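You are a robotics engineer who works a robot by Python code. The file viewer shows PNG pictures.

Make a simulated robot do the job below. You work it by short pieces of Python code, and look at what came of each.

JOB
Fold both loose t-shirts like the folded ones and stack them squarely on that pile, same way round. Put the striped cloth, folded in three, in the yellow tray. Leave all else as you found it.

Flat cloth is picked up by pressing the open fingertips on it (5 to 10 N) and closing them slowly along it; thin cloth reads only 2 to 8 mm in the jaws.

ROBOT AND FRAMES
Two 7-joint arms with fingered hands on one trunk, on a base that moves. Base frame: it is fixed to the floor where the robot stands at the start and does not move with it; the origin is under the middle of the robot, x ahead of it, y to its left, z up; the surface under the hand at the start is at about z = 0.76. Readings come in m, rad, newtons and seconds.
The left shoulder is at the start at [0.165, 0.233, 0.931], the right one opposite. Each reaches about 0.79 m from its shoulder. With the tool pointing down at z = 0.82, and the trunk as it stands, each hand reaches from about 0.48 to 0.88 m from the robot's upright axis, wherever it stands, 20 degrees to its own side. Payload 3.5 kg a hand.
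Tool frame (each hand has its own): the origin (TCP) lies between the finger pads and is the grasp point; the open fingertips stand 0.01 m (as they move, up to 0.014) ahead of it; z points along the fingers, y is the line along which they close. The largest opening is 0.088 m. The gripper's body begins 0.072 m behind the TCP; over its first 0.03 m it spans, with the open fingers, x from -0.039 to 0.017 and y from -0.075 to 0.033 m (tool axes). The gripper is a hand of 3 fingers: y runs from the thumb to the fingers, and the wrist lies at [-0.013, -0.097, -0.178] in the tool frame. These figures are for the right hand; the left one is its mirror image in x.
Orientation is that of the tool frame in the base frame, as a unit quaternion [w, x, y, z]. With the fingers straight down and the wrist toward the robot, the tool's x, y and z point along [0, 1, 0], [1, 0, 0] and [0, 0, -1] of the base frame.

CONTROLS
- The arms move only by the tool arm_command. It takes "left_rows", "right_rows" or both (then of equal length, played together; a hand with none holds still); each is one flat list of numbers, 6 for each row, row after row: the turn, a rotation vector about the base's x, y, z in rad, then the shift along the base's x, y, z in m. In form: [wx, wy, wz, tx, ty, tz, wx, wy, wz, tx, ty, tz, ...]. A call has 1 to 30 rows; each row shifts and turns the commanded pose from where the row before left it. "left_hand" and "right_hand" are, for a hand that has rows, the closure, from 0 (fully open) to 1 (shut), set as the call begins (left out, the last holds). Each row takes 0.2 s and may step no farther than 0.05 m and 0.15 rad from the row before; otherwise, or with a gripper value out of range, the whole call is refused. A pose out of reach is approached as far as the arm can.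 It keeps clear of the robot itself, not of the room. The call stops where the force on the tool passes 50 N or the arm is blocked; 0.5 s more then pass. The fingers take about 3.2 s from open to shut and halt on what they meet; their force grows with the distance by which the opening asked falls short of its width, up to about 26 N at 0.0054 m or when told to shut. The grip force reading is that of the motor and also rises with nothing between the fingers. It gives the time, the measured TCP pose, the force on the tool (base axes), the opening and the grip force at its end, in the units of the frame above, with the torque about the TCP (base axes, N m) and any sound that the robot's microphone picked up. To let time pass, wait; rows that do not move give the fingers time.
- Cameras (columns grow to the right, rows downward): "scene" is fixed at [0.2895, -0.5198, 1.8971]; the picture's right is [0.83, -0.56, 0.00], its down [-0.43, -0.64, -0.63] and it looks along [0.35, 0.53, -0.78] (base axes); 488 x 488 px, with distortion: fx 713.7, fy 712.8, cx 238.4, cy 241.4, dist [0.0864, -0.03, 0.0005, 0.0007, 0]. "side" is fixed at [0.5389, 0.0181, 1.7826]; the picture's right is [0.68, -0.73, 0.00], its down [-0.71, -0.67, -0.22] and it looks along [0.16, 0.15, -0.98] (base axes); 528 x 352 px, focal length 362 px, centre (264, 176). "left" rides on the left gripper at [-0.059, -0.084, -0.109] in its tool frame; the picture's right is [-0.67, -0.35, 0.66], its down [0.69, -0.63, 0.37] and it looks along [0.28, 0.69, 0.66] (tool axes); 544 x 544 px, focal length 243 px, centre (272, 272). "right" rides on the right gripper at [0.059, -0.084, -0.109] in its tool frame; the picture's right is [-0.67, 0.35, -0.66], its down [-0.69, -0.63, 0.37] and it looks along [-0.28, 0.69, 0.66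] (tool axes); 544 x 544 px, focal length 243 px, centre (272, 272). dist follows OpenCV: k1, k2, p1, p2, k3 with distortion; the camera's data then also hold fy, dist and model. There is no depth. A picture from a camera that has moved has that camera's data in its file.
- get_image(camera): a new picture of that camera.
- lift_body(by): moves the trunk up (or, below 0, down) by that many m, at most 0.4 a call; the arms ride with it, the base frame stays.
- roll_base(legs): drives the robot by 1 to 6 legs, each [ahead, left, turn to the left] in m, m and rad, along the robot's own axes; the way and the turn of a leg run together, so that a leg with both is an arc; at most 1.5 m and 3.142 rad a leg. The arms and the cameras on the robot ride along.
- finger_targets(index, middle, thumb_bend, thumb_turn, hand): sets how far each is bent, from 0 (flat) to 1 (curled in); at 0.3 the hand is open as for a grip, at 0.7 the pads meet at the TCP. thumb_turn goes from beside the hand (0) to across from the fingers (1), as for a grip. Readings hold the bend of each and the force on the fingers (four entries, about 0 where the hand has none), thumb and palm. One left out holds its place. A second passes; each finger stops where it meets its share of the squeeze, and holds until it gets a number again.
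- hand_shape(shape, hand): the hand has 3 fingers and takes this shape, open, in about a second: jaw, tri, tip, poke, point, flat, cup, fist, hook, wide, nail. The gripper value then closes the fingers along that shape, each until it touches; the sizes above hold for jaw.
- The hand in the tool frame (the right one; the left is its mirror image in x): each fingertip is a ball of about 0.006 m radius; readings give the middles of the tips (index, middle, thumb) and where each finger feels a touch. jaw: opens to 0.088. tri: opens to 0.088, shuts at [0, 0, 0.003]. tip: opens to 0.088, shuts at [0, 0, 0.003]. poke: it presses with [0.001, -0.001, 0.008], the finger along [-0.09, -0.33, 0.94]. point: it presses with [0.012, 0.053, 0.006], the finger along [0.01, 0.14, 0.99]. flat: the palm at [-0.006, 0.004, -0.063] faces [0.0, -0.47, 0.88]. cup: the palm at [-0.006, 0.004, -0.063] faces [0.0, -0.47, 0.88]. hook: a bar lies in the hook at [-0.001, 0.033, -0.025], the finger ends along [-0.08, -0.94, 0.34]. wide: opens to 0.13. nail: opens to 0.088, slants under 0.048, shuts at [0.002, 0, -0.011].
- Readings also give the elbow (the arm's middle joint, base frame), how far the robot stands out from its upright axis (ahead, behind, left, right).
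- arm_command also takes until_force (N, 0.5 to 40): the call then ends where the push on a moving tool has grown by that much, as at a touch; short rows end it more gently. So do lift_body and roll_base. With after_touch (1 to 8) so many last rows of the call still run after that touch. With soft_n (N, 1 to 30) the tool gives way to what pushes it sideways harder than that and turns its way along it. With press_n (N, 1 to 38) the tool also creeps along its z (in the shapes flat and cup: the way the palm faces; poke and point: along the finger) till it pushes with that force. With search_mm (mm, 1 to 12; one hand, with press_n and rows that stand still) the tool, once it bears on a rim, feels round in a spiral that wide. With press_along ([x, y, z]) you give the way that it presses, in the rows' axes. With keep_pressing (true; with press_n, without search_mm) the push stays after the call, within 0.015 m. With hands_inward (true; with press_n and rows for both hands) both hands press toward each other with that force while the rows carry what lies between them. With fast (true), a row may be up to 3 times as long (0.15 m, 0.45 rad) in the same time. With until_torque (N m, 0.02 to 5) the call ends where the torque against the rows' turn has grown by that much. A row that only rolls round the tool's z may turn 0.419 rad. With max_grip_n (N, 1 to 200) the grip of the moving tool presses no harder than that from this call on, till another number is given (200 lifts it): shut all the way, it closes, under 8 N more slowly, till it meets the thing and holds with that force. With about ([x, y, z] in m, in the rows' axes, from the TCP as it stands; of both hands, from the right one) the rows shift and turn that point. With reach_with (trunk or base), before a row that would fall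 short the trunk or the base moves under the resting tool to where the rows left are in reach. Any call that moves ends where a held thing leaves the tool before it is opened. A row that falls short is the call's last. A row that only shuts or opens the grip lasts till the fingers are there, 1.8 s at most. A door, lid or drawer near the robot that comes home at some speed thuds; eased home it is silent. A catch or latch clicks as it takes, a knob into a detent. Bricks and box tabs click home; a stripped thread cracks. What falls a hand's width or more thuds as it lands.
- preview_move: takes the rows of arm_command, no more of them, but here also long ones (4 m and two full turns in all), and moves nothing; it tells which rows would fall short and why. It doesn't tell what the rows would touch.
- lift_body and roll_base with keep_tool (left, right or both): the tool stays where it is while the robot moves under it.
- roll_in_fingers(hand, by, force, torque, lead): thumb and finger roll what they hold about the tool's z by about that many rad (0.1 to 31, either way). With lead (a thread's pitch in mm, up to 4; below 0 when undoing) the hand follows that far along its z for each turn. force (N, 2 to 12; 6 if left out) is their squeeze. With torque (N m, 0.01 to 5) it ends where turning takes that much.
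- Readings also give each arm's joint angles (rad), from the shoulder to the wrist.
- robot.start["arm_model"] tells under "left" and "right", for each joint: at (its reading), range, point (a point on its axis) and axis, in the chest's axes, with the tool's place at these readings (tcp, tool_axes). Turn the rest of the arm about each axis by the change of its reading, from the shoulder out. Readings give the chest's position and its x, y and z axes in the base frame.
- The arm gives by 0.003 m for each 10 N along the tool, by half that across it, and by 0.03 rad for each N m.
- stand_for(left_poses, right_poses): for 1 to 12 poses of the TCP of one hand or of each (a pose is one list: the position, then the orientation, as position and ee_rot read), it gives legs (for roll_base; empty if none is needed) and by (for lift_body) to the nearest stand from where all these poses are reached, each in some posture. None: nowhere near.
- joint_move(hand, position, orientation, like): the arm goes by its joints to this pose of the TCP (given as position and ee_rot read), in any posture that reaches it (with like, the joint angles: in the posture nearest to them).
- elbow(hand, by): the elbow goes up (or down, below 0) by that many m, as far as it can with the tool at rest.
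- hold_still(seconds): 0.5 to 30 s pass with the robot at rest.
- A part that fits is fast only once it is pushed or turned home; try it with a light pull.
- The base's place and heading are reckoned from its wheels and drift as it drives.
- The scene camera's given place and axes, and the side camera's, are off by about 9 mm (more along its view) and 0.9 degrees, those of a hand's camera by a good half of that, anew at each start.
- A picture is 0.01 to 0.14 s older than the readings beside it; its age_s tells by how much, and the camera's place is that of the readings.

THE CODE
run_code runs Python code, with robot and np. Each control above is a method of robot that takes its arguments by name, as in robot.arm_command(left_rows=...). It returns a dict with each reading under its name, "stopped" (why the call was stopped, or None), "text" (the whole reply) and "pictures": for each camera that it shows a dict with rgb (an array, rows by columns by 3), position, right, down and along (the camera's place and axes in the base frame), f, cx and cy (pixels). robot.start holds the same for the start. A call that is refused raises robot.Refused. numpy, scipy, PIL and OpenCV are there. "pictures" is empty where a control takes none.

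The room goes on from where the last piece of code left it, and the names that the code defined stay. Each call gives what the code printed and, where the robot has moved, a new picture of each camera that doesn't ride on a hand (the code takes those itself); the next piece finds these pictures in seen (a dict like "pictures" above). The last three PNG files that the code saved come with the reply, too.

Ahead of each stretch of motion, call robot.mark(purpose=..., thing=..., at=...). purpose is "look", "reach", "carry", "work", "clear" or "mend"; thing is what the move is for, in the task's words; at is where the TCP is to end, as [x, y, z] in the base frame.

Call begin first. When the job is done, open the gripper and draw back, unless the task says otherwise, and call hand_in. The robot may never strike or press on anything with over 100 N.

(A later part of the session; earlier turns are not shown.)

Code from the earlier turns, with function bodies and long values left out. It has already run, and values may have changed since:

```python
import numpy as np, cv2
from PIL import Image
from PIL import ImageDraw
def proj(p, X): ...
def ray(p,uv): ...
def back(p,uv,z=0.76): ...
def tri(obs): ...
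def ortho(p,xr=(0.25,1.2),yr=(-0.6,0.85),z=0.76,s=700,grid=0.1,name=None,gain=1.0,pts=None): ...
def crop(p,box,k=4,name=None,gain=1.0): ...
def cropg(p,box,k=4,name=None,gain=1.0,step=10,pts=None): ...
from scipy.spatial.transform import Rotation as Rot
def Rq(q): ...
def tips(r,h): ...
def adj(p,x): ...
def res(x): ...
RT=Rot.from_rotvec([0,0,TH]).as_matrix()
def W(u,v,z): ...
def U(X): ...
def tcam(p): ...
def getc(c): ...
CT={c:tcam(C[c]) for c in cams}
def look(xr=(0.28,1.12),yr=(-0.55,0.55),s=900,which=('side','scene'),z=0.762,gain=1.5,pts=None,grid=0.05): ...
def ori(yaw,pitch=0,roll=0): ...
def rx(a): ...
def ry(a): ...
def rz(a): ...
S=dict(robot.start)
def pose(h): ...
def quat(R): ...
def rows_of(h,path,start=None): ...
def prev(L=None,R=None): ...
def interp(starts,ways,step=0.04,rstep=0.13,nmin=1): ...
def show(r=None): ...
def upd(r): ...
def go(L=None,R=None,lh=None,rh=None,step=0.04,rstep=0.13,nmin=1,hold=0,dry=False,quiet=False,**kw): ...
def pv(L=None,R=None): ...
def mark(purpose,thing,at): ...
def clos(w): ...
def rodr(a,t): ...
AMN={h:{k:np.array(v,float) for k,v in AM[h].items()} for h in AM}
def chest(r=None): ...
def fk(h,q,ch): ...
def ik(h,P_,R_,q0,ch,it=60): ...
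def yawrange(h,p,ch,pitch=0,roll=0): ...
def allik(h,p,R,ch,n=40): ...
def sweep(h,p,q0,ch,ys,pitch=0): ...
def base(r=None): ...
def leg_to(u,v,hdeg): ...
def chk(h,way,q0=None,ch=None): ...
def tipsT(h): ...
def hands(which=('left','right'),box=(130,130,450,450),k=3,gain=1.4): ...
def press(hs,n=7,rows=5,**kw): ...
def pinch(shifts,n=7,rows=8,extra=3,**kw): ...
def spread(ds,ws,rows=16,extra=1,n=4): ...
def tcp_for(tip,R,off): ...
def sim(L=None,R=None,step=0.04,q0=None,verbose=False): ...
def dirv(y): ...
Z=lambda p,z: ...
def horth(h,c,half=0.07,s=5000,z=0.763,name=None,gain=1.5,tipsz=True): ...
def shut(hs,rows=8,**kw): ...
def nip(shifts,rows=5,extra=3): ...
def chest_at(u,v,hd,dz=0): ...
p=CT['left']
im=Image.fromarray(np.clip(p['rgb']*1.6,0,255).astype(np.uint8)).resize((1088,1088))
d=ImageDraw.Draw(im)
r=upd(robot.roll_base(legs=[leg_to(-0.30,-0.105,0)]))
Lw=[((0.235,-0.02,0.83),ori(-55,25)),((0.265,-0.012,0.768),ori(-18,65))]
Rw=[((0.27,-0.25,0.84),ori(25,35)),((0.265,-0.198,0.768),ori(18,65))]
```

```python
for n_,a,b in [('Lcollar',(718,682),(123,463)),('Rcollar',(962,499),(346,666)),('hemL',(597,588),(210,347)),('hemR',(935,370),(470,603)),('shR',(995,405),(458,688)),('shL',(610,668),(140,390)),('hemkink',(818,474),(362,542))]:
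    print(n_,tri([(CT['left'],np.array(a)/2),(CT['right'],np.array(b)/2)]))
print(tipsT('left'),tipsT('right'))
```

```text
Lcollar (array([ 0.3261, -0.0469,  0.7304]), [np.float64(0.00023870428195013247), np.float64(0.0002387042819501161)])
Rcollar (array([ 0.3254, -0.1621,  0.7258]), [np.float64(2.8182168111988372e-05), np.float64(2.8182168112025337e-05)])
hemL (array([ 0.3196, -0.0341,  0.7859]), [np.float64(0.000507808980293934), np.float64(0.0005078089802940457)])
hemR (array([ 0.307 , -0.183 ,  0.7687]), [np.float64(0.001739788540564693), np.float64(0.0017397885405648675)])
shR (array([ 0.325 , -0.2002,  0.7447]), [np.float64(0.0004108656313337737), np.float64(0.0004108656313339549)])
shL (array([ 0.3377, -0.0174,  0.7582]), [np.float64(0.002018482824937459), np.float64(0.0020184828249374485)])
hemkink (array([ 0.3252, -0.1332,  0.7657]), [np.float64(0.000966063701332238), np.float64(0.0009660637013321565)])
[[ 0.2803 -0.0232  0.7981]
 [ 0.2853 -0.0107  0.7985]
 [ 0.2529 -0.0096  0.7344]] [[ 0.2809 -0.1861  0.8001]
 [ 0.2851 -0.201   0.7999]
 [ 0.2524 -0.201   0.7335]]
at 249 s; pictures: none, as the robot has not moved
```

```python
RgL=ori(5,65); RgR=ori(27,65)
def tiltv(a): return Rot.from_euler('y',a,degrees=True).as_matrix()
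print((tiltv(65)@RgL)[:,2],(tiltv(65)@RgR)[:,2])
def simq(h,way,q0,ch,start=None,verbose=True):
    # interpolate own path from start pose
    q=np.array(q0,float)
    if start is None:
        p_,R_,_,_=fk(h,q,ch); start=(p_,R_)
    path=interp({h:start},{h:[(np.array(p,float),R) for p,R in way]},0.03)[h]
    E=[];Wr=[];es=[]
    for p,R_ in path:
        q,e,pts=ik(h,p,R_,q,ch,40); E.append(pts[3]); Wr.append(pts[5]); es.append(e)
    E=np.array(E);Wr=np.array(Wr)
    if verbose: print(f'   {h}: err {max(es):.3f} elb z[{E[:,2].min():.2f},{E[:,2].max():.2f}] v[{E[:,1].min():.2f},{E[:,1].max():.2f}] end {np.round(E[-1],2)} wrist vmax {Wr[:,1].max():.2f} end {np.round(Wr[-1],2)} q {np.round(q,2)}')
    return q
ch=chest()
qL=simq('left',[((0.346,-0.035,0.765),RgL)],S['left_joint angles'],ch)
qR=simq('right',[((0.341,-0.175,0.765),RgR)],S['right_joint angles'],ch)
qL=simq('left',[((0.38,-0.035,0.88),tiltv(25)@RgL),((0.43,-0.035,1.02),tiltv(55)@RgL)],qL,ch)
qR=simq('right',[((0.38,-0.175,0.88),tiltv(25)@RgR),((0.43,-0.175,1.02),tiltv(55)@RgR)],qR,ch)
for b in [(-0.10,-0.05,25),(-0.10,-0.10,30),(-0.15,0.0,20),(-0.05,-0.15,35),(-0.1,0.0,10),(-0.1,-0.05,15)]:
    print(b); c2=chest_at(*b)
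    for hh,q,vv,Rg_ in (('left',qL,0.394,RgL),('right',qR,0.254,RgR)):
        q2=simq(hh,[((0.40,vv,1.02),tiltv(60)@Rg_)],q,c2)
        q2=simq(hh,[((0.50,vv,0.93),tiltv(80)@Rg_),((0.595,vv,0.815),tiltv(95)@Rg_)],q2,c2)
```

```text
[-0.0015  0.079  -0.9969] [-0.0417  0.4115 -0.9105]
   left: err 0.000 elb z[0.69,0.72] v[0.22,0.31] end [0.03 0.22 0.69] wrist vmax 0.04 end [ 0.14 -0.04  0.75] q [ 0.98  0.51 -0.82  1.97 -0.52 -1.51  1.75]
   right: err 0.000 elb z[0.73,0.74] v[-0.54,-0.53] end [ 0.02 -0.53  0.74] wrist vmax -0.27 end [ 0.17 -0.28  0.75] q [ 0.96  0.89 -0.8   2.04 -0.65 -0.77  1.9 ]
   left: err 0.000 elb z[0.70,0.95] v[0.04,0.21] end [0.15 0.04 0.95] wrist vmax -0.04 end [ 0.3  -0.04  1.18] q [ 2.02  0.15  0.12  1.12  0.7  -2.38  1.12]
   right: err 0.000 elb z[0.77,1.02] v[-0.54,-0.45] end [ 0.13 -0.45  1.02] wrist vmax -0.28 end [ 0.32 -0.28  1.16] q [ 2.16  0.97 -1.01  1.27  1.84 -1.34  1.13]
(-0.1, -0.05, 25)
   left: err 0.000 elb z[0.92,0.98] v[0.20,0.28] end [0.25 0.2  0.98] wrist vmax 0.39 end [0.29 0.39 1.19] q [ 2.24 -0.13  1.07  1.61  0.41 -2.82  0.29]
   left: err 0.075 elb z[0.93,1.01] v[0.21,0.31] end [0.24 0.31 0.93] wrist vmax 0.39 end [0.51 0.38 1.01] q [ 2.14  0.3   0.07  0.07  0.69 -1.79  0.32]
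   right: err 0.000 elb z[1.03,1.11] v[-0.18,-0.12] end [ 0.38 -0.12  1.11] wrist vmax 0.15 end [0.3  0.15 1.16] q [ 2.56  0.78 -1.33  1.68  1.89 -1.77  2.41]
   right: err 0.000 elb z[0.95,1.10] v[-0.13,-0.08] end [ 0.43 -0.08  0.95] wrist vmax 0.15 end [0.6  0.15 0.99] q [ 2.01  0.59 -1.16  0.75  2.05 -1.47  1.52]
(-0.1, -0.1, 30)
   left: err 0.000 elb z[0.93,0.96] v[0.22,0.27] end [0.23 0.22 0.96] wrist vmax 0.39 end [0.29 0.39 1.19] q [ 2.14 -0.    0.92  1.4   0.7  -2.82  0.45]
   left: err 0.106 elb z[0.93,1.04] v[0.23,0.29] end [0.21 0.29 0.93] wrist vmax 0.39 end [0.48 0.36 1.01] q [ 2.15  0.27 -0.16  0.07  0.86 -1.7   0.23]
   right: err 0.000 elb z[1.03,1.11] v[-0.18,-0.12] end [ 0.39 -0.12  1.11] wrist vmax 0.15 end [0.3  0.15 1.16] q [ 2.55  0.75 -1.36  1.58  1.87 -1.8   2.42]
   right: err 0.000 elb z[0.95,1.09] v[-0.13,-0.08] end [ 0.43 -0.08  0.95] wrist vmax 0.15 end [0.6  0.15 0.99] q [ 2.02  0.57 -1.16  0.64  2.03 -1.47  1.51]
(-0.15, 0.0, 20)
   left: err 0.000 elb z[0.92,0.96] v[0.23,0.29] end [0.22 0.23 0.96] wrist vmax 0.39 end [0.29 0.39 1.19] q [ 2.16 -0.11  0.93  1.57  0.49 -2.82  0.46]
   left: err 0.089 elb z[0.93,1.03] v[0.24,0.34] end [0.22 0.34 0.93] wrist vmax 0.39 end [0.49 0.38 1.01] q [ 2.14  0.32 -0.1   0.07  0.82 -1.75  0.38]
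   right: err 0.000 elb z[1.03,1.10] v[-0.18,-0.13] end [ 0.34 -0.13  1.1 ] wrist vmax 0.15 end [0.3  0.15 1.16] q [ 2.48  0.82 -1.28  1.65  1.83 -1.68  2.22]
   right: err 0.011 elb z[0.96,1.08] v[-0.13,-0.00] end [ 0.34 -0.    0.96] wrist vmax 0.15 end [0.59 0.14 0.99] q [ 2.1   0.35 -1.11  0.2   2.12 -1.51  1.14]
(-0.05, -0.15, 35)
   left: err 0.000 elb z[0.93,0.98] v[0.20,0.25] end [0.25 0.2  0.98] wrist vmax 0.39 end [0.29 0.39 1.19] q [ 2.19  0.01  1.03  1.37  0.65 -2.82  0.32]
   left: err 0.099 elb z[0.93,1.04] v[0.21,0.26] end [0.23 0.26 0.93] wrist vmax 0.39 end [0.49 0.36 1.01] q [ 2.15  0.26 -0.12  0.07  0.85 -1.71  0.16]
   right: err 0.000 elb z[1.03,1.12] v[-0.19,-0.11] end [ 0.42 -0.11  1.12] wrist vmax 0.15 end [0.3  0.15 1.16] q [ 2.61  0.67 -1.4   1.54  1.93 -1.87  2.56]
   right: err 0.000 elb z[0.96,1.11] v[-0.13,-0.11] end [ 0.49 -0.11  0.96] wrist vmax 0.15 end [0.6  0.15 0.99] q [ 2.    0.69 -1.2   0.93  1.97 -1.43  1.77]
(-0.1, 0.0, 10)
   left: err 0.000 elb z[0.92,1.01] v[0.15,0.22] end [0.3  0.16 1.01] wrist vmax 0.39 end [0.29 0.39 1.19] q [ 2.33 -0.05  1.17  1.9   0.06 -2.82  0.  ]
   left: err 0.007 elb z[0.93,0.99] v[0.17,0.32] end [0.31 0.32 0.98] wrist vmax 0.39 end [0.59 0.39 1.02] q [ 2.07  0.44  0.94  0.19 -0.08 -2.    0.35]
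   right: err 0.000 elb z[1.03,1.11] v[-0.26,-0.13] end [ 0.34 -0.13  1.11] wrist vmax 0.15 end [0.3  0.15 1.16] q [ 2.57  0.56 -1.27  1.55  1.84 -1.63  2.24]
   right: err 0.016 elb z[0.96,1.09] v[-0.13,-0.02] end [ 0.35 -0.02  0.96] wrist vmax 0.15 end [0.58 0.14 0.99] q [ 2.17  0.11 -1.11  0.2   2.1  -1.47  1.19]
(-0.1, -0.05, 15)
   left: err 0.000 elb z[0.92,1.00] v[0.16,0.21] end [0.29 0.17 1.  ] wrist vmax 0.39 end [0.29 0.39 1.19] q [ 2.29  0.    1.18  1.76  0.2  -2.82  0.06]
   left: err 0.035 elb z[0.95,0.99] v[0.18,0.30] end [0.29 0.29 0.96] wrist vmax 0.39 end [0.56 0.38 1.01] q [ 2.11  0.48  0.67  0.07  0.12 -1.85  0.28]
   right: err 0.000 elb z[1.03,1.11] v[-0.27,-0.13] end [ 0.35 -0.13  1.11] wrist vmax 0.15 end [0.3  0.15 1.16] q [ 2.58  0.52 -1.3   1.45  1.83 -1.66  2.26]
   right: err 0.020 elb z[0.96,1.09] v[-0.13,-0.04] end [ 0.35 -0.04  0.96] wrist vmax 0.15 end [0.58 0.14 0.99] q [ 2.16  0.14 -1.12  0.2   2.07 -1.44  1.24]
at 249 s; pictures: none, as the robot has not moved
```

```python
def swivel(h,p,R,q0,ch,n=40,d=0.06):
    """null-space family through q0: list of (q,elbow)"""
    p=np.array(p,float); lo,hi=AMN[h]['range'].T
    q0,e,pts=ik(h,p,R,q0,ch,200)
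    if e>2e-3: return []
    out=[(q0,pts[3])]
    for sg in (1,-1):
        q=q0.copy(); nprev=None; lst=[]
        for i in range(n):
            pp,RR,pts,axs=fk(h,q,ch); J=np.vstack([np.cross(axs,pp-pts).T,0.3*axs.T]); nv=np.linalg.svd(J)[2][-1]
            if nprev is None:
                de=np.cross(axs[:3],pts[3]-pts[:3]).T@nv[:3]
                nv*=np.sign(nv[2])*sg
            elif nv@nprev<0: nv=-nv
            nprev=nv; q1=q+d*2*nv
            if (q1<lo+0.04).any() or (q1>hi-0.04).any(): break
            q,e,pts=ik(h,p,R,q1,ch,20)
            if e>2e-3: break
            lst.append((q,pts[3]))
        out=out+lst if sg==1 else lst[::-1]+out
    return out
qgood=np.array([2.18,1.2,-1.3,1.6,2.0,-1.3,0.7])
for b in [(-0.08,-0.03,15),(-0.02,-0.05,20),(-0.05,0.0,10),(-0.03,-0.08,15)]:
    c2=chest_at(*b); print(b,'shoulder',np.round(fk('left',qgood,c2)[2][1],2))
    for p,a in (((0.41,0.394,1.01),45),((0.5,0.394,0.93),70),((0.595,0.394,0.815),85)):
        fam=swivel('left',p,tiltv(a)@RgL,qgood,c2)
        print('  ',p,a,len(fam))
        for q,e in fam[::max(1,len(fam)//7)]: print('       ',np.round(q,2),np.round(e,2))
```

```text
(-0.08, -0.03, 15) shoulder [0.02 0.24 0.94]
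   (0.41, 0.394, 1.01) 45 32
        [ 2.86  1.81 -1.87  2.07  1.81 -1.24  1.03] [0.02 0.51 1.06]
        [ 2.54  1.81 -1.51  2.07  1.82 -1.29  1.04] [0.02 0.52 1.05]
        [ 2.22  1.8  -1.16  2.07  1.84 -1.34  1.06] [0.03 0.52 1.04]
        [ 1.91  1.77 -0.8   2.05  1.86 -1.41  1.07] [0.03 0.52 1.02]
        [ 1.62  1.69 -0.45  2.04  1.86 -1.53  1.1 ] [0.05 0.53 1.  ]
        [ 1.45  1.51 -0.16  2.02  1.87 -1.79  1.17] [0.09 0.53 0.96]
        [ 1.42  1.27  0.03  2.02  1.9  -2.14  1.27] [0.14 0.52 0.92]
        [ 1.45  1.04  0.16  2.02  1.98 -2.51  1.4 ] [0.18 0.49 0.89]
   (0.5, 0.394, 0.93) 70 31
        [ 2.92  1.19 -2.45  1.51  2.37 -1.02  0.59] [0.14 0.43 1.15]
        [ 2.74  1.3  -2.13  1.52  2.21 -1.21  0.73] [0.14 0.45 1.11]
        [ 2.51  1.35 -1.78  1.53  2.12 -1.39  0.83] [0.15 0.47 1.08]
        [ 2.27  1.36 -1.42  1.53  2.06 -1.57  0.92] [0.16 0.48 1.05]
        [ 2.03  1.31 -1.06  1.52  2.01 -1.76  0.99] [0.17 0.49 1.01]
        [ 1.83  1.21 -0.72  1.52  1.96 -1.99  1.07] [0.19 0.48 0.97]
        [ 1.7   1.05 -0.42  1.51  1.92 -2.28  1.17] [0.21 0.47 0.93]
        [ 1.63  0.86 -0.16  1.5   1.92 -2.61  1.29] [0.24 0.44 0.9 ]
   (0.595, 0.394, 0.815) 85 51
        [ 2.36  0.72 -2.35  0.68  2.82 -1.31  0.31] [0.28 0.35 1.04]
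        [ 2.19  0.81 -1.75  0.69  2.34 -1.51  0.5 ] [0.28 0.38 1.01]
        [ 2.    0.78 -1.12  0.69  1.91 -1.77  0.62] [0.28 0.38 0.96]
        [ 1.85  0.64 -0.48  0.68  1.48 -2.03  0.65] [0.29 0.37 0.93]
        [ 1.82  0.45  0.11  0.68  0.95 -2.18  0.55] [0.31 0.33 0.91]
        [ 1.88  0.28  0.64  0.68  0.37 -2.15  0.34] [0.32 0.29 0.91]
        [ 2.    0.17  1.14  0.69 -0.22 -2.    0.11] [0.32 0.26 0.93]
        [ 2.16  0.14  1.65  0.69 -0.8  -1.77 -0.08] [0.32 0.25 0.96]
(-0.02, -0.05, 20) shoulder [0.06 0.22 0.94]
   (0.41, 0.394, 1.01) 45 34
        [ 2.87  1.87 -1.82  2.14  1.88 -1.25  0.97] [0.01 0.5  1.04]
        [ 2.54  1.87 -1.47  2.15  1.9  -1.27  0.98] [0.02 0.51 1.04]
        [ 2.22  1.86 -1.12  2.14  1.92 -1.3   0.99] [0.02 0.51 1.03]
        [ 1.89  1.84 -0.77  2.13  1.93 -1.34  1.  ] [0.02 0.51 1.03]
        [ 1.59  1.79 -0.42  2.11  1.94 -1.42  1.03] [0.04 0.52 1.01]
        [ 1.39  1.63 -0.12  2.09  1.95 -1.65  1.1 ] [0.07 0.52 0.98]
        [ 1.37  1.38  0.05  2.09  1.98 -1.99  1.22] [0.12 0.52 0.93]
        [ 1.41  1.15  0.17  2.1   2.06 -2.36  1.36] [0.17 0.5  0.9 ]
        [ 1.46  0.98  0.24  2.1   2.22 -2.72  1.56] [0.21 0.48 0.88]
   (0.5, 0.394, 0.93) 70 29
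        [ 2.88  1.31 -2.28  1.66  2.25 -1.12  0.69] [0.14 0.44 1.13]
        [ 2.66  1.38 -1.93  1.67  2.16 -1.3   0.8 ] [0.14 0.47 1.1 ]
        [ 2.4   1.41 -1.58  1.67  2.1  -1.47  0.89] [0.15 0.48 1.06]
        [ 2.15  1.39 -1.23  1.67  2.07 -1.65  0.97] [0.16 0.49 1.03]
        [ 1.92  1.31 -0.88  1.66  2.04 -1.86  1.05] [0.18 0.49 0.99]
        [ 1.74  1.18 -0.57  1.65  2.02 -2.12  1.15] [0.2  0.49 0.95]
        [ 1.64  1.01 -0.3   1.64  2.04 -2.44  1.29] [0.23 0.47 0.91]
        [ 1.6   0.85 -0.12  1.64  2.14 -2.79  1.48] [0.26 0.45 0.89]
   (0.595, 0.394, 0.815) 85 53
        [ 2.53  0.76 -2.48  1.    2.82 -1.12  0.28] [0.29 0.36 1.08]
        [ 2.32  0.9  -1.93  1.01  2.38 -1.36  0.54] [0.28 0.4  1.04]
        [ 2.04  0.91 -1.32  1.02  2.05 -1.69  0.72] [0.28 0.42 0.98]
        [ 1.8   0.77 -0.7   1.01  1.76 -2.06  0.83] [0.3  0.41 0.92]
        [ 1.69  0.5  -0.1   1.    1.39 -2.41  0.83] [0.32 0.36 0.87]
        [ 1.72  0.24  0.41  1.    0.85 -2.51  0.61] [0.34 0.3  0.86]
        [ 1.84  0.06  0.83  1.01  0.27 -2.35  0.27] [0.35 0.25 0.88]
        [ 2.02 -0.04  1.26  1.02 -0.29 -2.09 -0.04] [0.36 0.22 0.92]
(-0.05, 0.0, 10) shoulder [0.07 0.26 0.94]
   (0.41, 0.394, 1.01) 45 25
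        [ 2.88  1.99 -1.73  2.25  1.89 -1.49  1.17] [0.05 0.55 1.02]
        [ 2.62  1.99 -1.48  2.25  1.91 -1.47  1.17] [0.05 0.55 1.02]
        [ 2.37  2.   -1.22  2.24  1.93 -1.44  1.16] [0.05 0.54 1.03]
        [ 2.11  2.   -0.97  2.24  1.94 -1.42  1.15] [0.04 0.54 1.03]
        [ 1.86  2.02 -0.72  2.22  1.96 -1.38  1.14] [0.04 0.54 1.04]
        [ 1.6   2.06 -0.49  2.21  1.97 -1.32  1.11] [0.03 0.53 1.05]
        [ 1.35  2.16 -0.31  2.19  1.98 -1.18  1.05] [0.01 0.52 1.07]
        [ 1.19  2.33 -0.26  2.18  2.03 -0.95  0.95] [-0.01  0.49  1.1 ]
        [ 1.08  2.52 -0.28  2.18  2.12 -0.73  0.8 ] [-0.02  0.45  1.14]
   (0.5, 0.394, 0.93) 70 29
        [ 2.91  1.5  -2.23  1.78  2.12 -1.3   0.92] [0.15 0.5  1.11]
        [ 2.65  1.56 -1.88  1.79  2.09 -1.45  1.  ] [0.16 0.51 1.08]
        [ 2.37  1.57 -1.52  1.79  2.08 -1.59  1.06] [0.17 0.52 1.05]
        [ 2.09  1.55 -1.16  1.79  2.07 -1.73  1.12] [0.18 0.52 1.03]
        [ 1.84  1.48 -0.81  1.78  2.07 -1.91  1.2 ] [0.2  0.53 0.99]
        [ 1.64  1.35 -0.5   1.77  2.08 -2.16  1.3 ] [0.22 0.52 0.96]
        [ 1.54  1.18 -0.25  1.76  2.13 -2.48  1.45] [0.25 0.5  0.92]
        [ 1.5   1.04 -0.1   1.76  2.28 -2.82  1.67] [0.27 0.48 0.89]
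   (0.595, 0.394, 0.815) 85 52
        [ 2.57  0.97 -2.45  1.19  2.6  -1.1   0.48] [0.29 0.4  1.09]
        [ 2.3   1.12 -1.88  1.2   2.25 -1.4   0.73] [0.28 0.45 1.04]
        [ 1.96  1.12 -1.25  1.2   2.03 -1.74  0.89] [0.29 0.46 0.98]
        [ 1.68  0.95 -0.64  1.19  1.83 -2.14  1.02] [0.3  0.45 0.91]
        [ 1.56  0.65 -0.07  1.18  1.59 -2.6   1.09] [0.33 0.4  0.85]
        [ 1.61  0.34  0.41  1.19  1.11 -2.79  0.9 ] [0.35 0.32 0.84]
        [ 1.72  0.16  0.74  1.19  0.53 -2.59  0.49] [0.36 0.27 0.85]
        [ 1.88  0.03  1.09  1.2  -0.04 -2.31  0.11] [0.37 0.23 0.88]
(-0.03, -0.08, 15) shoulder [0.07 0.19 0.94]
   (0.41, 0.394, 1.01) 45 25
        [ 2.86  2.02 -1.79  2.09  1.93 -1.34  0.85] [0.02 0.47 1.01]
        [ 2.6   2.02 -1.55  2.09  1.95 -1.3   0.84] [0.01 0.47 1.02]
        [ 2.34  2.03 -1.3   2.09  1.97 -1.27  0.82] [0.01 0.47 1.02]
        [ 2.08  2.04 -1.05  2.08  1.99 -1.24  0.81] [0.01 0.47 1.03]
        [ 1.82  2.06 -0.81  2.07  2.01 -1.19  0.79] [0.   0.46 1.04]
        [ 1.56  2.1  -0.59  2.06  2.04 -1.11  0.75] [-0.01  0.46  1.05]
        [ 1.31  2.2  -0.42  2.04  2.09 -0.98  0.68] [-0.02  0.44  1.07]
        [ 1.13  2.35 -0.36  2.03  2.19 -0.79  0.54] [-0.03  0.41  1.11]
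        [ 1.01  2.5  -0.36  2.02  2.36 -0.62  0.35] [-0.03  0.38  1.14]
   (0.5, 0.394, 0.93) 70 30
        [ 2.89  1.48 -2.29  1.63  2.22 -1.22  0.64] [0.13 0.43 1.11]
        [ 2.64  1.54 -1.93  1.64  2.15 -1.37  0.73] [0.14 0.45 1.08]
        [ 2.36  1.56 -1.57  1.64  2.11 -1.5   0.79] [0.15 0.46 1.05]
        [ 2.09  1.54 -1.2   1.64  2.09 -1.64  0.86] [0.16 0.46 1.03]
        [ 1.84  1.48 -0.85  1.63  2.06 -1.81  0.93] [0.17 0.47 0.99]
        [ 1.64  1.36 -0.51  1.62  2.04 -2.04  1.02] [0.19 0.46 0.96]
        [ 1.53  1.18 -0.23  1.61  2.04 -2.34  1.15] [0.22 0.45 0.92]
        [ 1.5   1.01 -0.03  1.61  2.11 -2.69  1.32] [0.25 0.43 0.89]
   (0.595, 0.394, 0.815) 85 53
        [ 2.51  0.92 -2.51  1.    2.79 -1.14  0.22] [0.29 0.34 1.08]
        [ 2.29  1.06 -1.93  1.01  2.37 -1.37  0.47] [0.28 0.38 1.04]
        [ 1.99  1.07 -1.3   1.01  2.06 -1.68  0.64] [0.28 0.4  0.98]
        [ 1.74  0.93 -0.67  1.    1.78 -2.04  0.75] [0.29 0.39 0.92]
        [ 1.63  0.66 -0.07  0.99  1.43 -2.39  0.77] [0.32 0.35 0.87]
        [ 1.68  0.39  0.45  1.    0.9  -2.52  0.56] [0.35 0.29 0.86]
        [ 1.8   0.22  0.86  1.01  0.31 -2.37  0.22] [0.36 0.24 0.88]
        [ 1.98  0.12  1.27  1.01 -0.26 -2.11 -0.1 ] [0.37 0.2  0.92]
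at 249 s; pictures: none, as the robot has not moved
```

```python
def rel(way,b):
    u0,v0,h0=base(); Q=rz(h0-b[2])
    return [(np.array([u0,v0,0])+Q@(np.array(p,float)-np.array([b[0],b[1],0])),Q@R) for p,R in way]
GL=[((0.346,-0.035,0.765),RgL),((0.38,-0.035,0.88),tiltv(20)@RgL),((0.43,-0.035,1.02),tiltv(45)@RgL)]
GR=[((0.341,-0.175,0.765),RgR),((0.38,-0.175,0.88),tiltv(20)@RgR),((0.43,-0.175,1.02),tiltv(45)@RgR)]
for b,aend in [((-0.04,-0.17,27),65),((0.0,-0.17,25),75),((0.03,-0.17,27),85),((-0.12,-0.19,25),None)]:
    lay=lambda vv,Rg_:[((0.405,vv,1.02),tiltv(45)@Rg_),((0.50,vv,0.93),tiltv(55)@Rg_)]+([((0.595,vv,0.815),tiltv(aend)@Rg_)] if aend else [])
    print(b); c2=chest_at(*b)
    simq('left',lay(0.394,RgL),qgood,c2,start=(np.array([0.405,0.394,1.03]),tiltv(45)@RgL))
    simq('right',lay(0.254,RgR),qgood,c2,start=(np.array([0.405,0.254,1.03]),tiltv(45)@RgR))
    pv(L=GL+rel(lay(0.394,RgL),b),R=GR+rel(lay(0.254,RgR),b))
```

```text
(-0.04, -0.17, 27)
   left: err 0.000 elb z[0.97,1.03] v[0.32,0.40] end [0.22 0.32 0.97] wrist vmax 0.39 end [0.5  0.39 0.99] q [ 2.01  0.82 -1.31  0.7   1.96 -1.18  0.18]
   right: err 0.000 elb z[0.98,1.13] v[-0.14,-0.12] end [ 0.46 -0.13  0.98] wrist vmax 0.15 end [0.51 0.15 0.97] q [ 2.19  0.44 -1.54  1.01  1.49 -1.16  1.98]
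every row is in reach
(0.0, -0.17, 25)
   left: err 0.000 elb z[0.98,1.03] v[0.33,0.40] end [0.25 0.33 0.98] wrist vmax 0.39 end [0.53 0.39 1.01] q [ 2.03  0.96 -1.38  0.85  2.06 -1.39  0.31]
   right: err 0.000 elb z[0.98,1.14] v[-0.14,-0.12] end [ 0.49 -0.13  0.98] wrist vmax 0.15 end [0.54 0.15 0.98] q [ 2.2   0.37 -1.48  0.97  1.68 -1.22  1.96]
every row is in reach
(0.03, -0.17, 27)
   left: err 0.000 elb z[0.98,1.03] v[0.32,0.40] end [0.29 0.32 0.98] wrist vmax 0.39 end [0.56 0.39 1.02] q [ 2.08  0.84 -1.42  0.7   2.17 -1.62  0.32]
   right: err 0.000 elb z[0.98,1.15] v[-0.14,-0.11] end [ 0.53 -0.13  0.98] wrist vmax 0.15 end [0.57 0.15 0.99] q [ 2.18  0.45 -1.43  1.05  1.82 -1.28  2.  ]
every row is in reach
(-0.12, -0.19, 25)
   left: err 0.000 elb z[1.01,1.03] v[0.33,0.37] end [0.1  0.33 1.01] wrist vmax 0.39 end [0.37 0.39 1.09] q [ 2.1   1.06 -1.24  0.89  1.98 -1.2   0.23]
   right: err 0.000 elb z[1.03,1.10] v[-0.13,-0.13] end [ 0.33 -0.13  1.03] wrist vmax 0.15 end [0.39 0.15 1.07] q [ 2.38  0.29 -1.49  0.81  1.53 -1.28  1.89]
every row is in reach
at 249 s; pictures: scene, side
```

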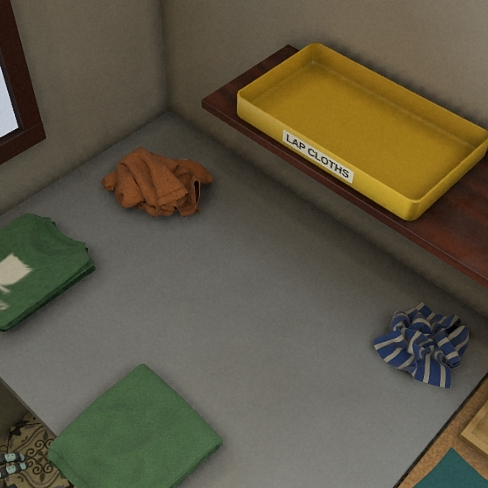

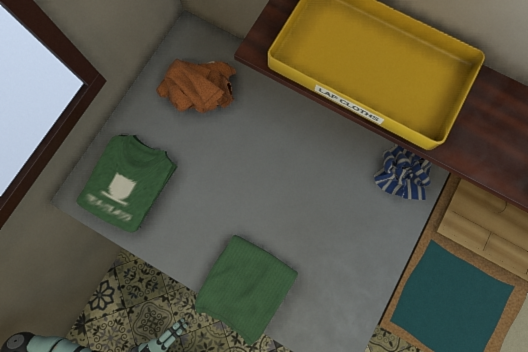

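```python
mark('reach','green t-shirt',(0.346,-0.035,0.765))
Lw=[((0.30,-0.037,0.757),RgL),((0.360,-0.034,0.757),RgL)]
Rw=[((0.30,-0.19,0.755),RgR),((0.355,-0.168,0.755),RgR)]
sim(L=Lw,R=Rw,step=0.015)
go(L=Lw,R=Rw,lh=0,rh=0,step=0.012)
print(tipsT('left'),tipsT('right'))
hands(box=(60,60,484,484),k=2)
```

```text
left: maxerr 0.000 elbow zmin 0.670 v[0.21,0.31] end [0.03 0.21 0.69] wrist zmin 0.74 zmax 0.75 umax 0.16 vmax 0.03 qend [ 0.99  0.51 -0.81  1.9  -0.54 -1.47  1.78] q4[1.90,2.29]
 right: maxerr 0.000 elbow zmin 0.726 v[-0.55,-0.52] end [ 0.03 -0.52  0.74] wrist zmin 0.74 zmax 0.75 umax 0.18 vmax -0.27 qend [ 0.99  0.85 -0.82  1.96 -0.7  -0.75  1.94] q4[1.96,2.29]
9 rows: every row is in reach
t=251.8 stopped=None
 left: p=[ 0.3601 -0.034   0.7564] F=[-1.7  0.3 -1. ] w=0.0814 g=0.1 ff=[0.0, 0.0, 0.0, 0.1, 0.0, 0.1] elb=[0.033 0.215 0.688] q=[ 0.99  0.51 -0.81  1.93 -0.54 -1.47  1.76]
 right: p=[ 0.3553 -0.1682  0.7544] F=[-0.9  1.2 -0.1] w=0.0816 g=0.2 ff=[0.0, 0.0, 0.0, 0.0, 0.0, 0.1] elb=[ 0.029 -0.517  0.739] q=[ 0.98  0.85 -0.81  1.98 -0.69 -0.75  1.91] ["left joints allow a turn about the tool's z of: [4.189, -1.222]", "right joints allow a turn about the tool's z of: [1.745, -2.443]", 'stops so far: 1']
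[[ 0.3839 -0.0366  0.7986]
 [ 0.3837 -0.023   0.8008]
 [ 0.3394 -0.0356  0.7109]] [[ 0.3736 -0.1535  0.7991]
 [ 0.3815 -0.1662  0.7982]
 [ 0.338  -0.1776  0.7086]]
at 252 s; pictures: scene, side, h_left.png, h_right.png
```

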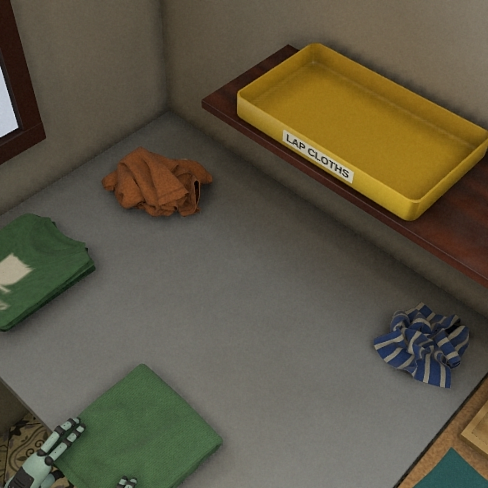

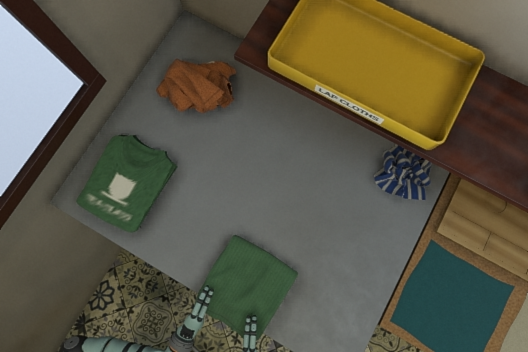

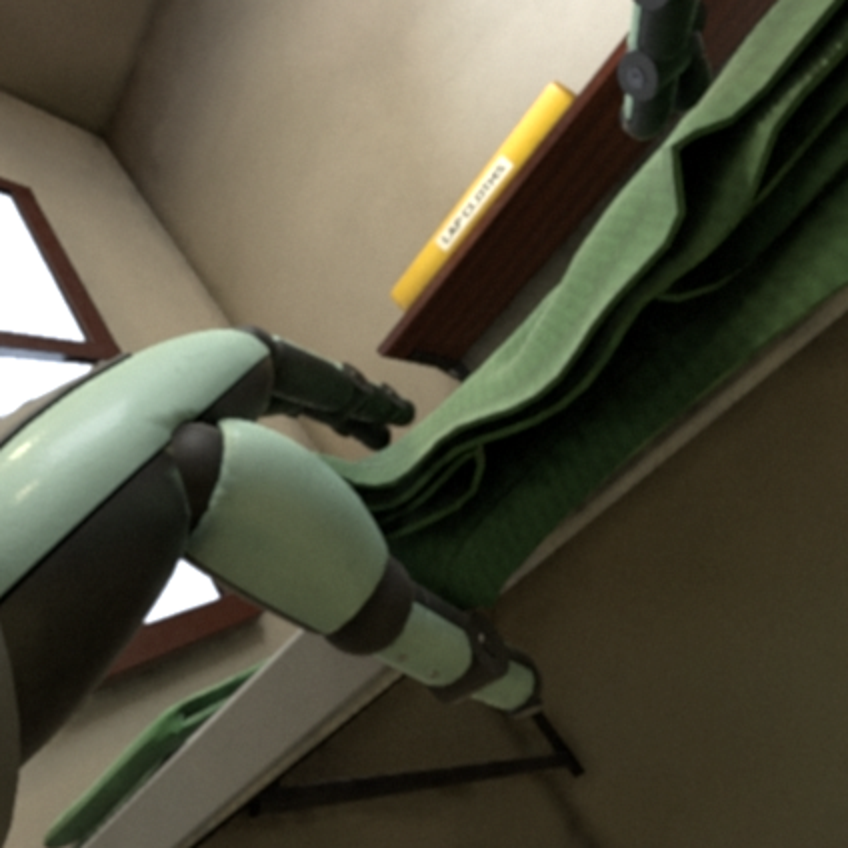

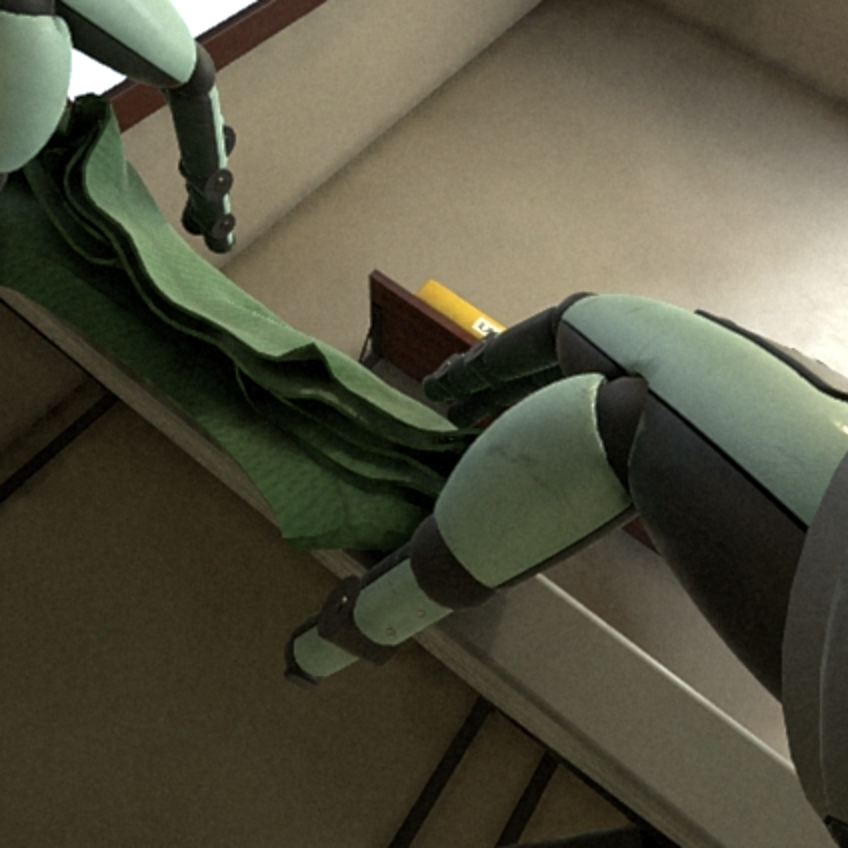

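```python
def rowsT(steps): 
    out=[]
    for d in steps: out+= [0,0,0]+[float(x) for x in RT@np.array(d,float)]
    return out
def closing(hd,back=0.0145,up=0.018):
    d=-dirv(hd)*back
    st=[]
    wb=np.array([2,2,2,2,1.5,1.5,1,1,.5,.5,.3,.2,0,0,0,0,0,0]); wb/=wb.sum()
    wz=np.array([1,1,1,1,1,1,1,1,1,1,1,1,1,0,0,0,0,0.]); wz/=wz.sum()
    return rowsT([(d[0]*a,d[1]*a,up*b) for a,b in zip(wb,wz)])
print(dirv(27))
r=upd(robot.arm_command(left_rows=closing(5),right_rows=closing(27,up=0.019),left_hand=1,right_hand=1)); show(r)
print(tipsT('left'),tipsT('right'))
hands(box=(60,60,484,484),k=2)
```

```text
[0.891 0.454 0.   ]
t=258.1 stopped=None
 left: p=[ 0.3449 -0.0361  0.775 ] F=[ 0.2  0.5 -0.7] w=0.0207 g=18.0 ff=[0.1, 0.1, 0.1, 0.0, 0.0, 0.0] elb=[0.031 0.213 0.685] q=[ 0.98  0.49 -0.79  2.   -0.51 -1.51  1.7 ]
 right: p=[ 0.3415 -0.1751  0.7745] F=[0.2 1.2 1.2] w=0.0000 g=26.2 ff=[0.0, 0.1, 0.1, 0.0, 0.0, 0.0] elb=[ 0.027 -0.53   0.751] q=[ 0.98  0.91 -0.8   2.07 -0.59 -0.8   1.87] ["left joints allow a turn about the tool's z of: [4.712, -1.222]", "right joints allow a turn about the tool's z of: [1.745, -4.712]", 'stops so far: 1']
[[ 0.3678 -0.039   0.8169]
 [ 0.3501 -0.0266  0.7771]
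 [ 0.3435 -0.037   0.7627]] [[ 0.3432 -0.1679  0.7764]
 [ 0.3507 -0.1802  0.7767]
 [ 0.3408 -0.1745  0.7639]]
at 258 s; pictures: scene, side, h_left.png, h_right.png
```

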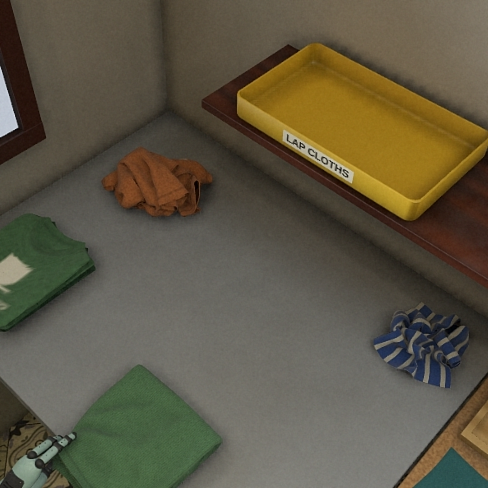

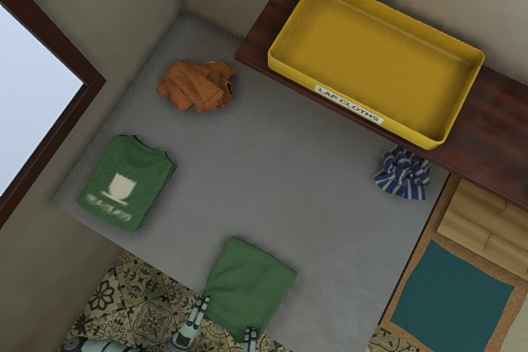

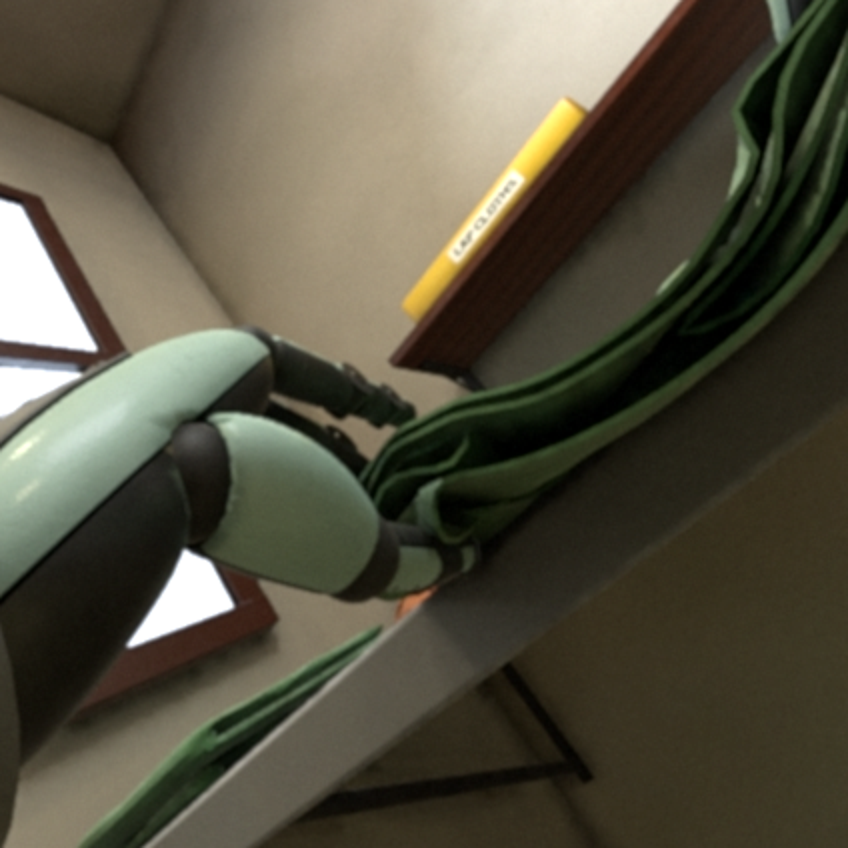

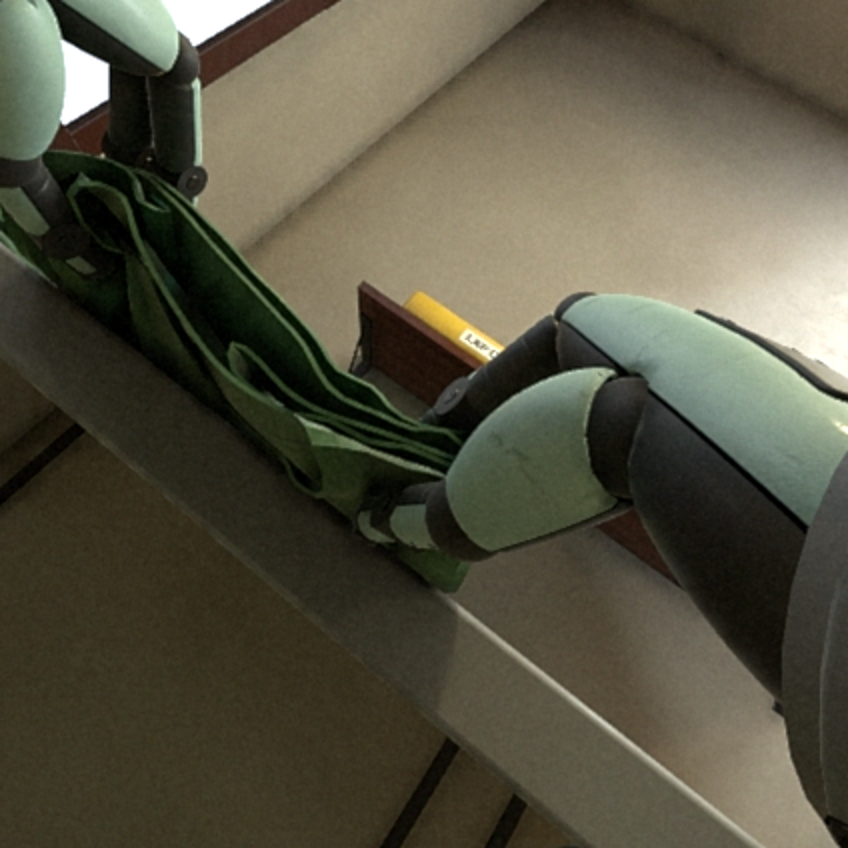

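```python
print(r['text'])
shut(['left'],rows=10)
print(tipsT('left'))
```

```text
time: 258.1
left_position: [0.344, 0.0439, 0.775]
left_ee_rot: [0.314, 0.495, 0.683, 0.435]
left_force: [0.1, 0.5, -0.7]
left_mean force: [0.15, 0.46, -0.94]
left_ft_torque: [0.19, -0.38, 0.03]
left_width: 0.0207
left_grip_force: 18.0
left_shape: jaw
left_bend: [0.32, 0.69, 0.68, 1.0]
left_finger forces: [0.1, 0.1, 0.1, 0.0, 0.0, 0.0]
left_fingertips: [[-0.0048, 0.0475, 0.0027], [0.009, 0.0044, 0.0046], [-0.0008, -0.0117, 0.0039]]
left_joint angles: [0.976, 0.494, -0.789, 2.005, -0.51, -1.51, 1.695]
left_elbow: [-0.019, 0.214, 0.685]
right_position: [0.3726, -0.0922, 0.7745]
right_ee_rot: [0.227, 0.356, 0.764, 0.488]
right_force: [-0.1, 1.2, 1.2]
right_mean force: [-0.06, 0.94, -0.29]
right_ft_torque: [0.07, -0.59, -0.04]
right_width: 0.0
right_grip_force: 26.2
right_shape: jaw
right_bend: [0.68, 0.7, 0.7, 1.0]
right_finger forces: [0.0, 0.1, 0.1, 0.0, 0.0, 0.0]
right_fingertips: [[0.0057, 0.0037, 0.0035], [-0.0086, 0.0045, 0.0044], [0.0009, -0.0098, 0.0041]]
right_joint angles: [0.977, 0.911, -0.798, 2.073, -0.592, -0.801, 1.871]
right_elbow: [0.148, -0.51, 0.751]
left joints allow a turn about the tool's z of: [4.712, -1.222]
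right joints allow a turn about the tool's z of: [1.745, -4.712]
trunk travel left (down, up): [-0.039, 0.416]
robot x, y, heading: [-0.2675, -0.1724, 0.233]
stands out: [0.68, 0.25, 0.39, 0.5]
chest position: [-0.1642, -0.1483, 0.9332]
chest axes: [[0.8734, 0.2082, -0.4402], [-0.2317, 0.9728, 0.0004], [0.4283, 0.1016, 0.8979]]
stops so far: 1
t=261.1 stopped=None
 left: p=[ 0.3451 -0.0358  0.775 ] F=[-0.5 -0.8 -1.9] w=0.0004 g=26.0 ff=[0.1, 0.0, 0.0, 0.0, 0.1, 0.0] elb=[0.031 0.214 0.685] q=[ 0.98  0.5  -0.79  2.01 -0.51 -1.51  1.69]
 right: p=[ 0.3416 -0.1749  0.7747] F=[0.2 1.9 1.3] w=0.0000 g=26.2 ff=[0.1, 0.0, 0.0, 0.0, 0.0, 0.1] elb=[ 0.027 -0.53   0.751] q=[ 0.98  0.91 -0.8   2.07 -0.59 -0.8   1.87] ["left joints allow a turn about the tool's z of: [4.712, -1.222]", 'stops so far: 1']
[[ 0.3615 -0.0391  0.7993]
 [ 0.3417 -0.027   0.769 ]
 [ 0.3495 -0.0441  0.7925]]
at 261 s; pictures: scene, side
```

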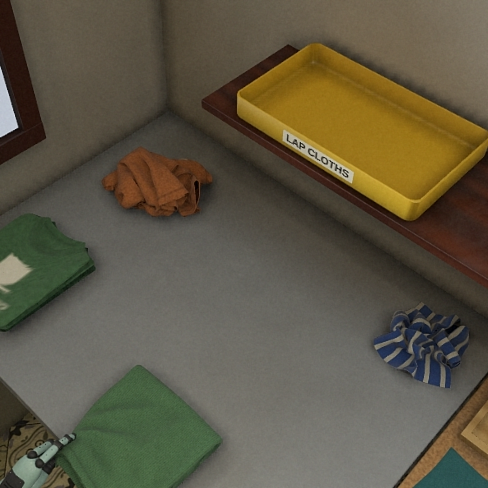

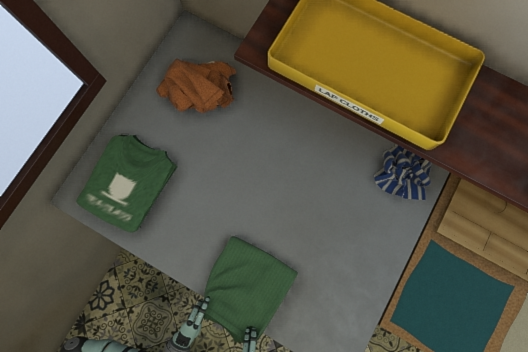

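```python
print(S['left_bend'],S['left_fingertips'])
hands(box=(60,60,484,484),k=2)
```

```text
[0.49, 0.74, 0.7, 0.99] [[-0.0046, 0.0288, 0.0043], [0.0091, -0.0065, 0.0002], [-0.0086, 0.0174, -0.0041]]
at 261 s; pictures: h_left.png, h_right.png
```

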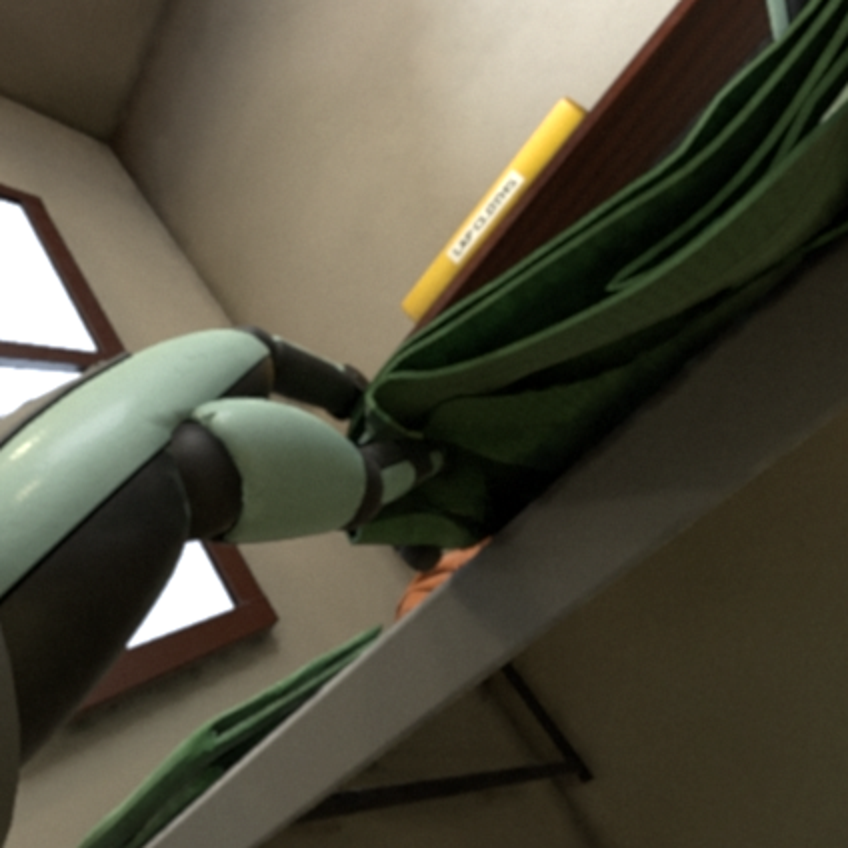

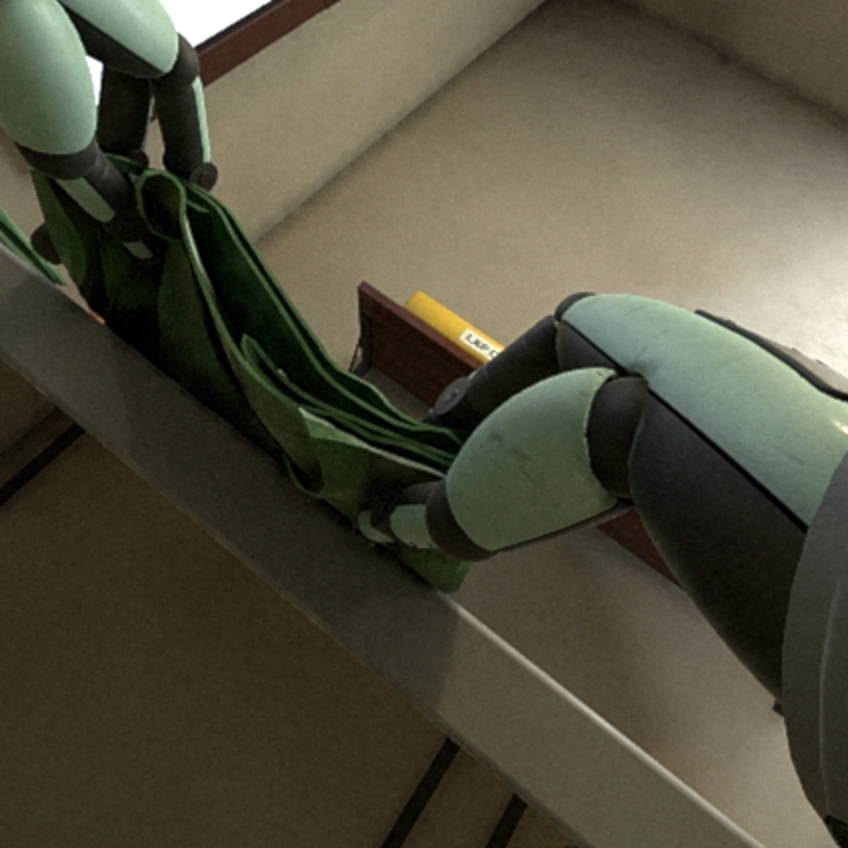

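```python
mark('mend','green t-shirt',(0.346,-0.038,0.772))
go(L=[((0.349,-0.038,0.768),RgL)],lh=clos(0.05),nmin=3,hold=7)
print(S['left_bend'],S['left_fingertips']); print(tipsT('left'))
hands(box=(60,60,484,484),k=2)
```

```text
t=263.4 stopped=None
 left: p=[ 0.3486 -0.0381  0.7682] F=[-0.6  0.8  0.5] w=0.0194 g=1.4 ff=[0.1, 0.1, 0.0, 0.0, 0.1, 0.0] elb=[0.034 0.213 0.686] q=[ 0.99  0.5  -0.81  1.98 -0.52 -1.51  1.73]
 right: p=[ 0.342  -0.1753  0.7748] F=[-0.4  1.3  1.2] w=0.0000 g=25.9 ff=[0.1, 0.1, 0.0, 0.0, 0.1, 0.1] elb=[ 0.027 -0.53   0.751] q=[ 0.98  0.91 -0.8   2.07 -0.59 -0.8   1.87] ["left joints allow a turn about the tool's z of: [4.538, -1.222]", 'stops so far: 1']
[0.64, 0.62, 0.61, 1.0] [[-0.0051, 0.0128, 0.0037], [0.0087, 0.0151, 0.0036], [0.0002, -0.0148, 0.0016]]
[[ 0.3578 -0.0424  0.7782]
 [ 0.3575 -0.0286  0.7803]
 [ 0.3438 -0.0383  0.7541]]
at 263 s; pictures: scene, side, h_left.png, h_right.png
```

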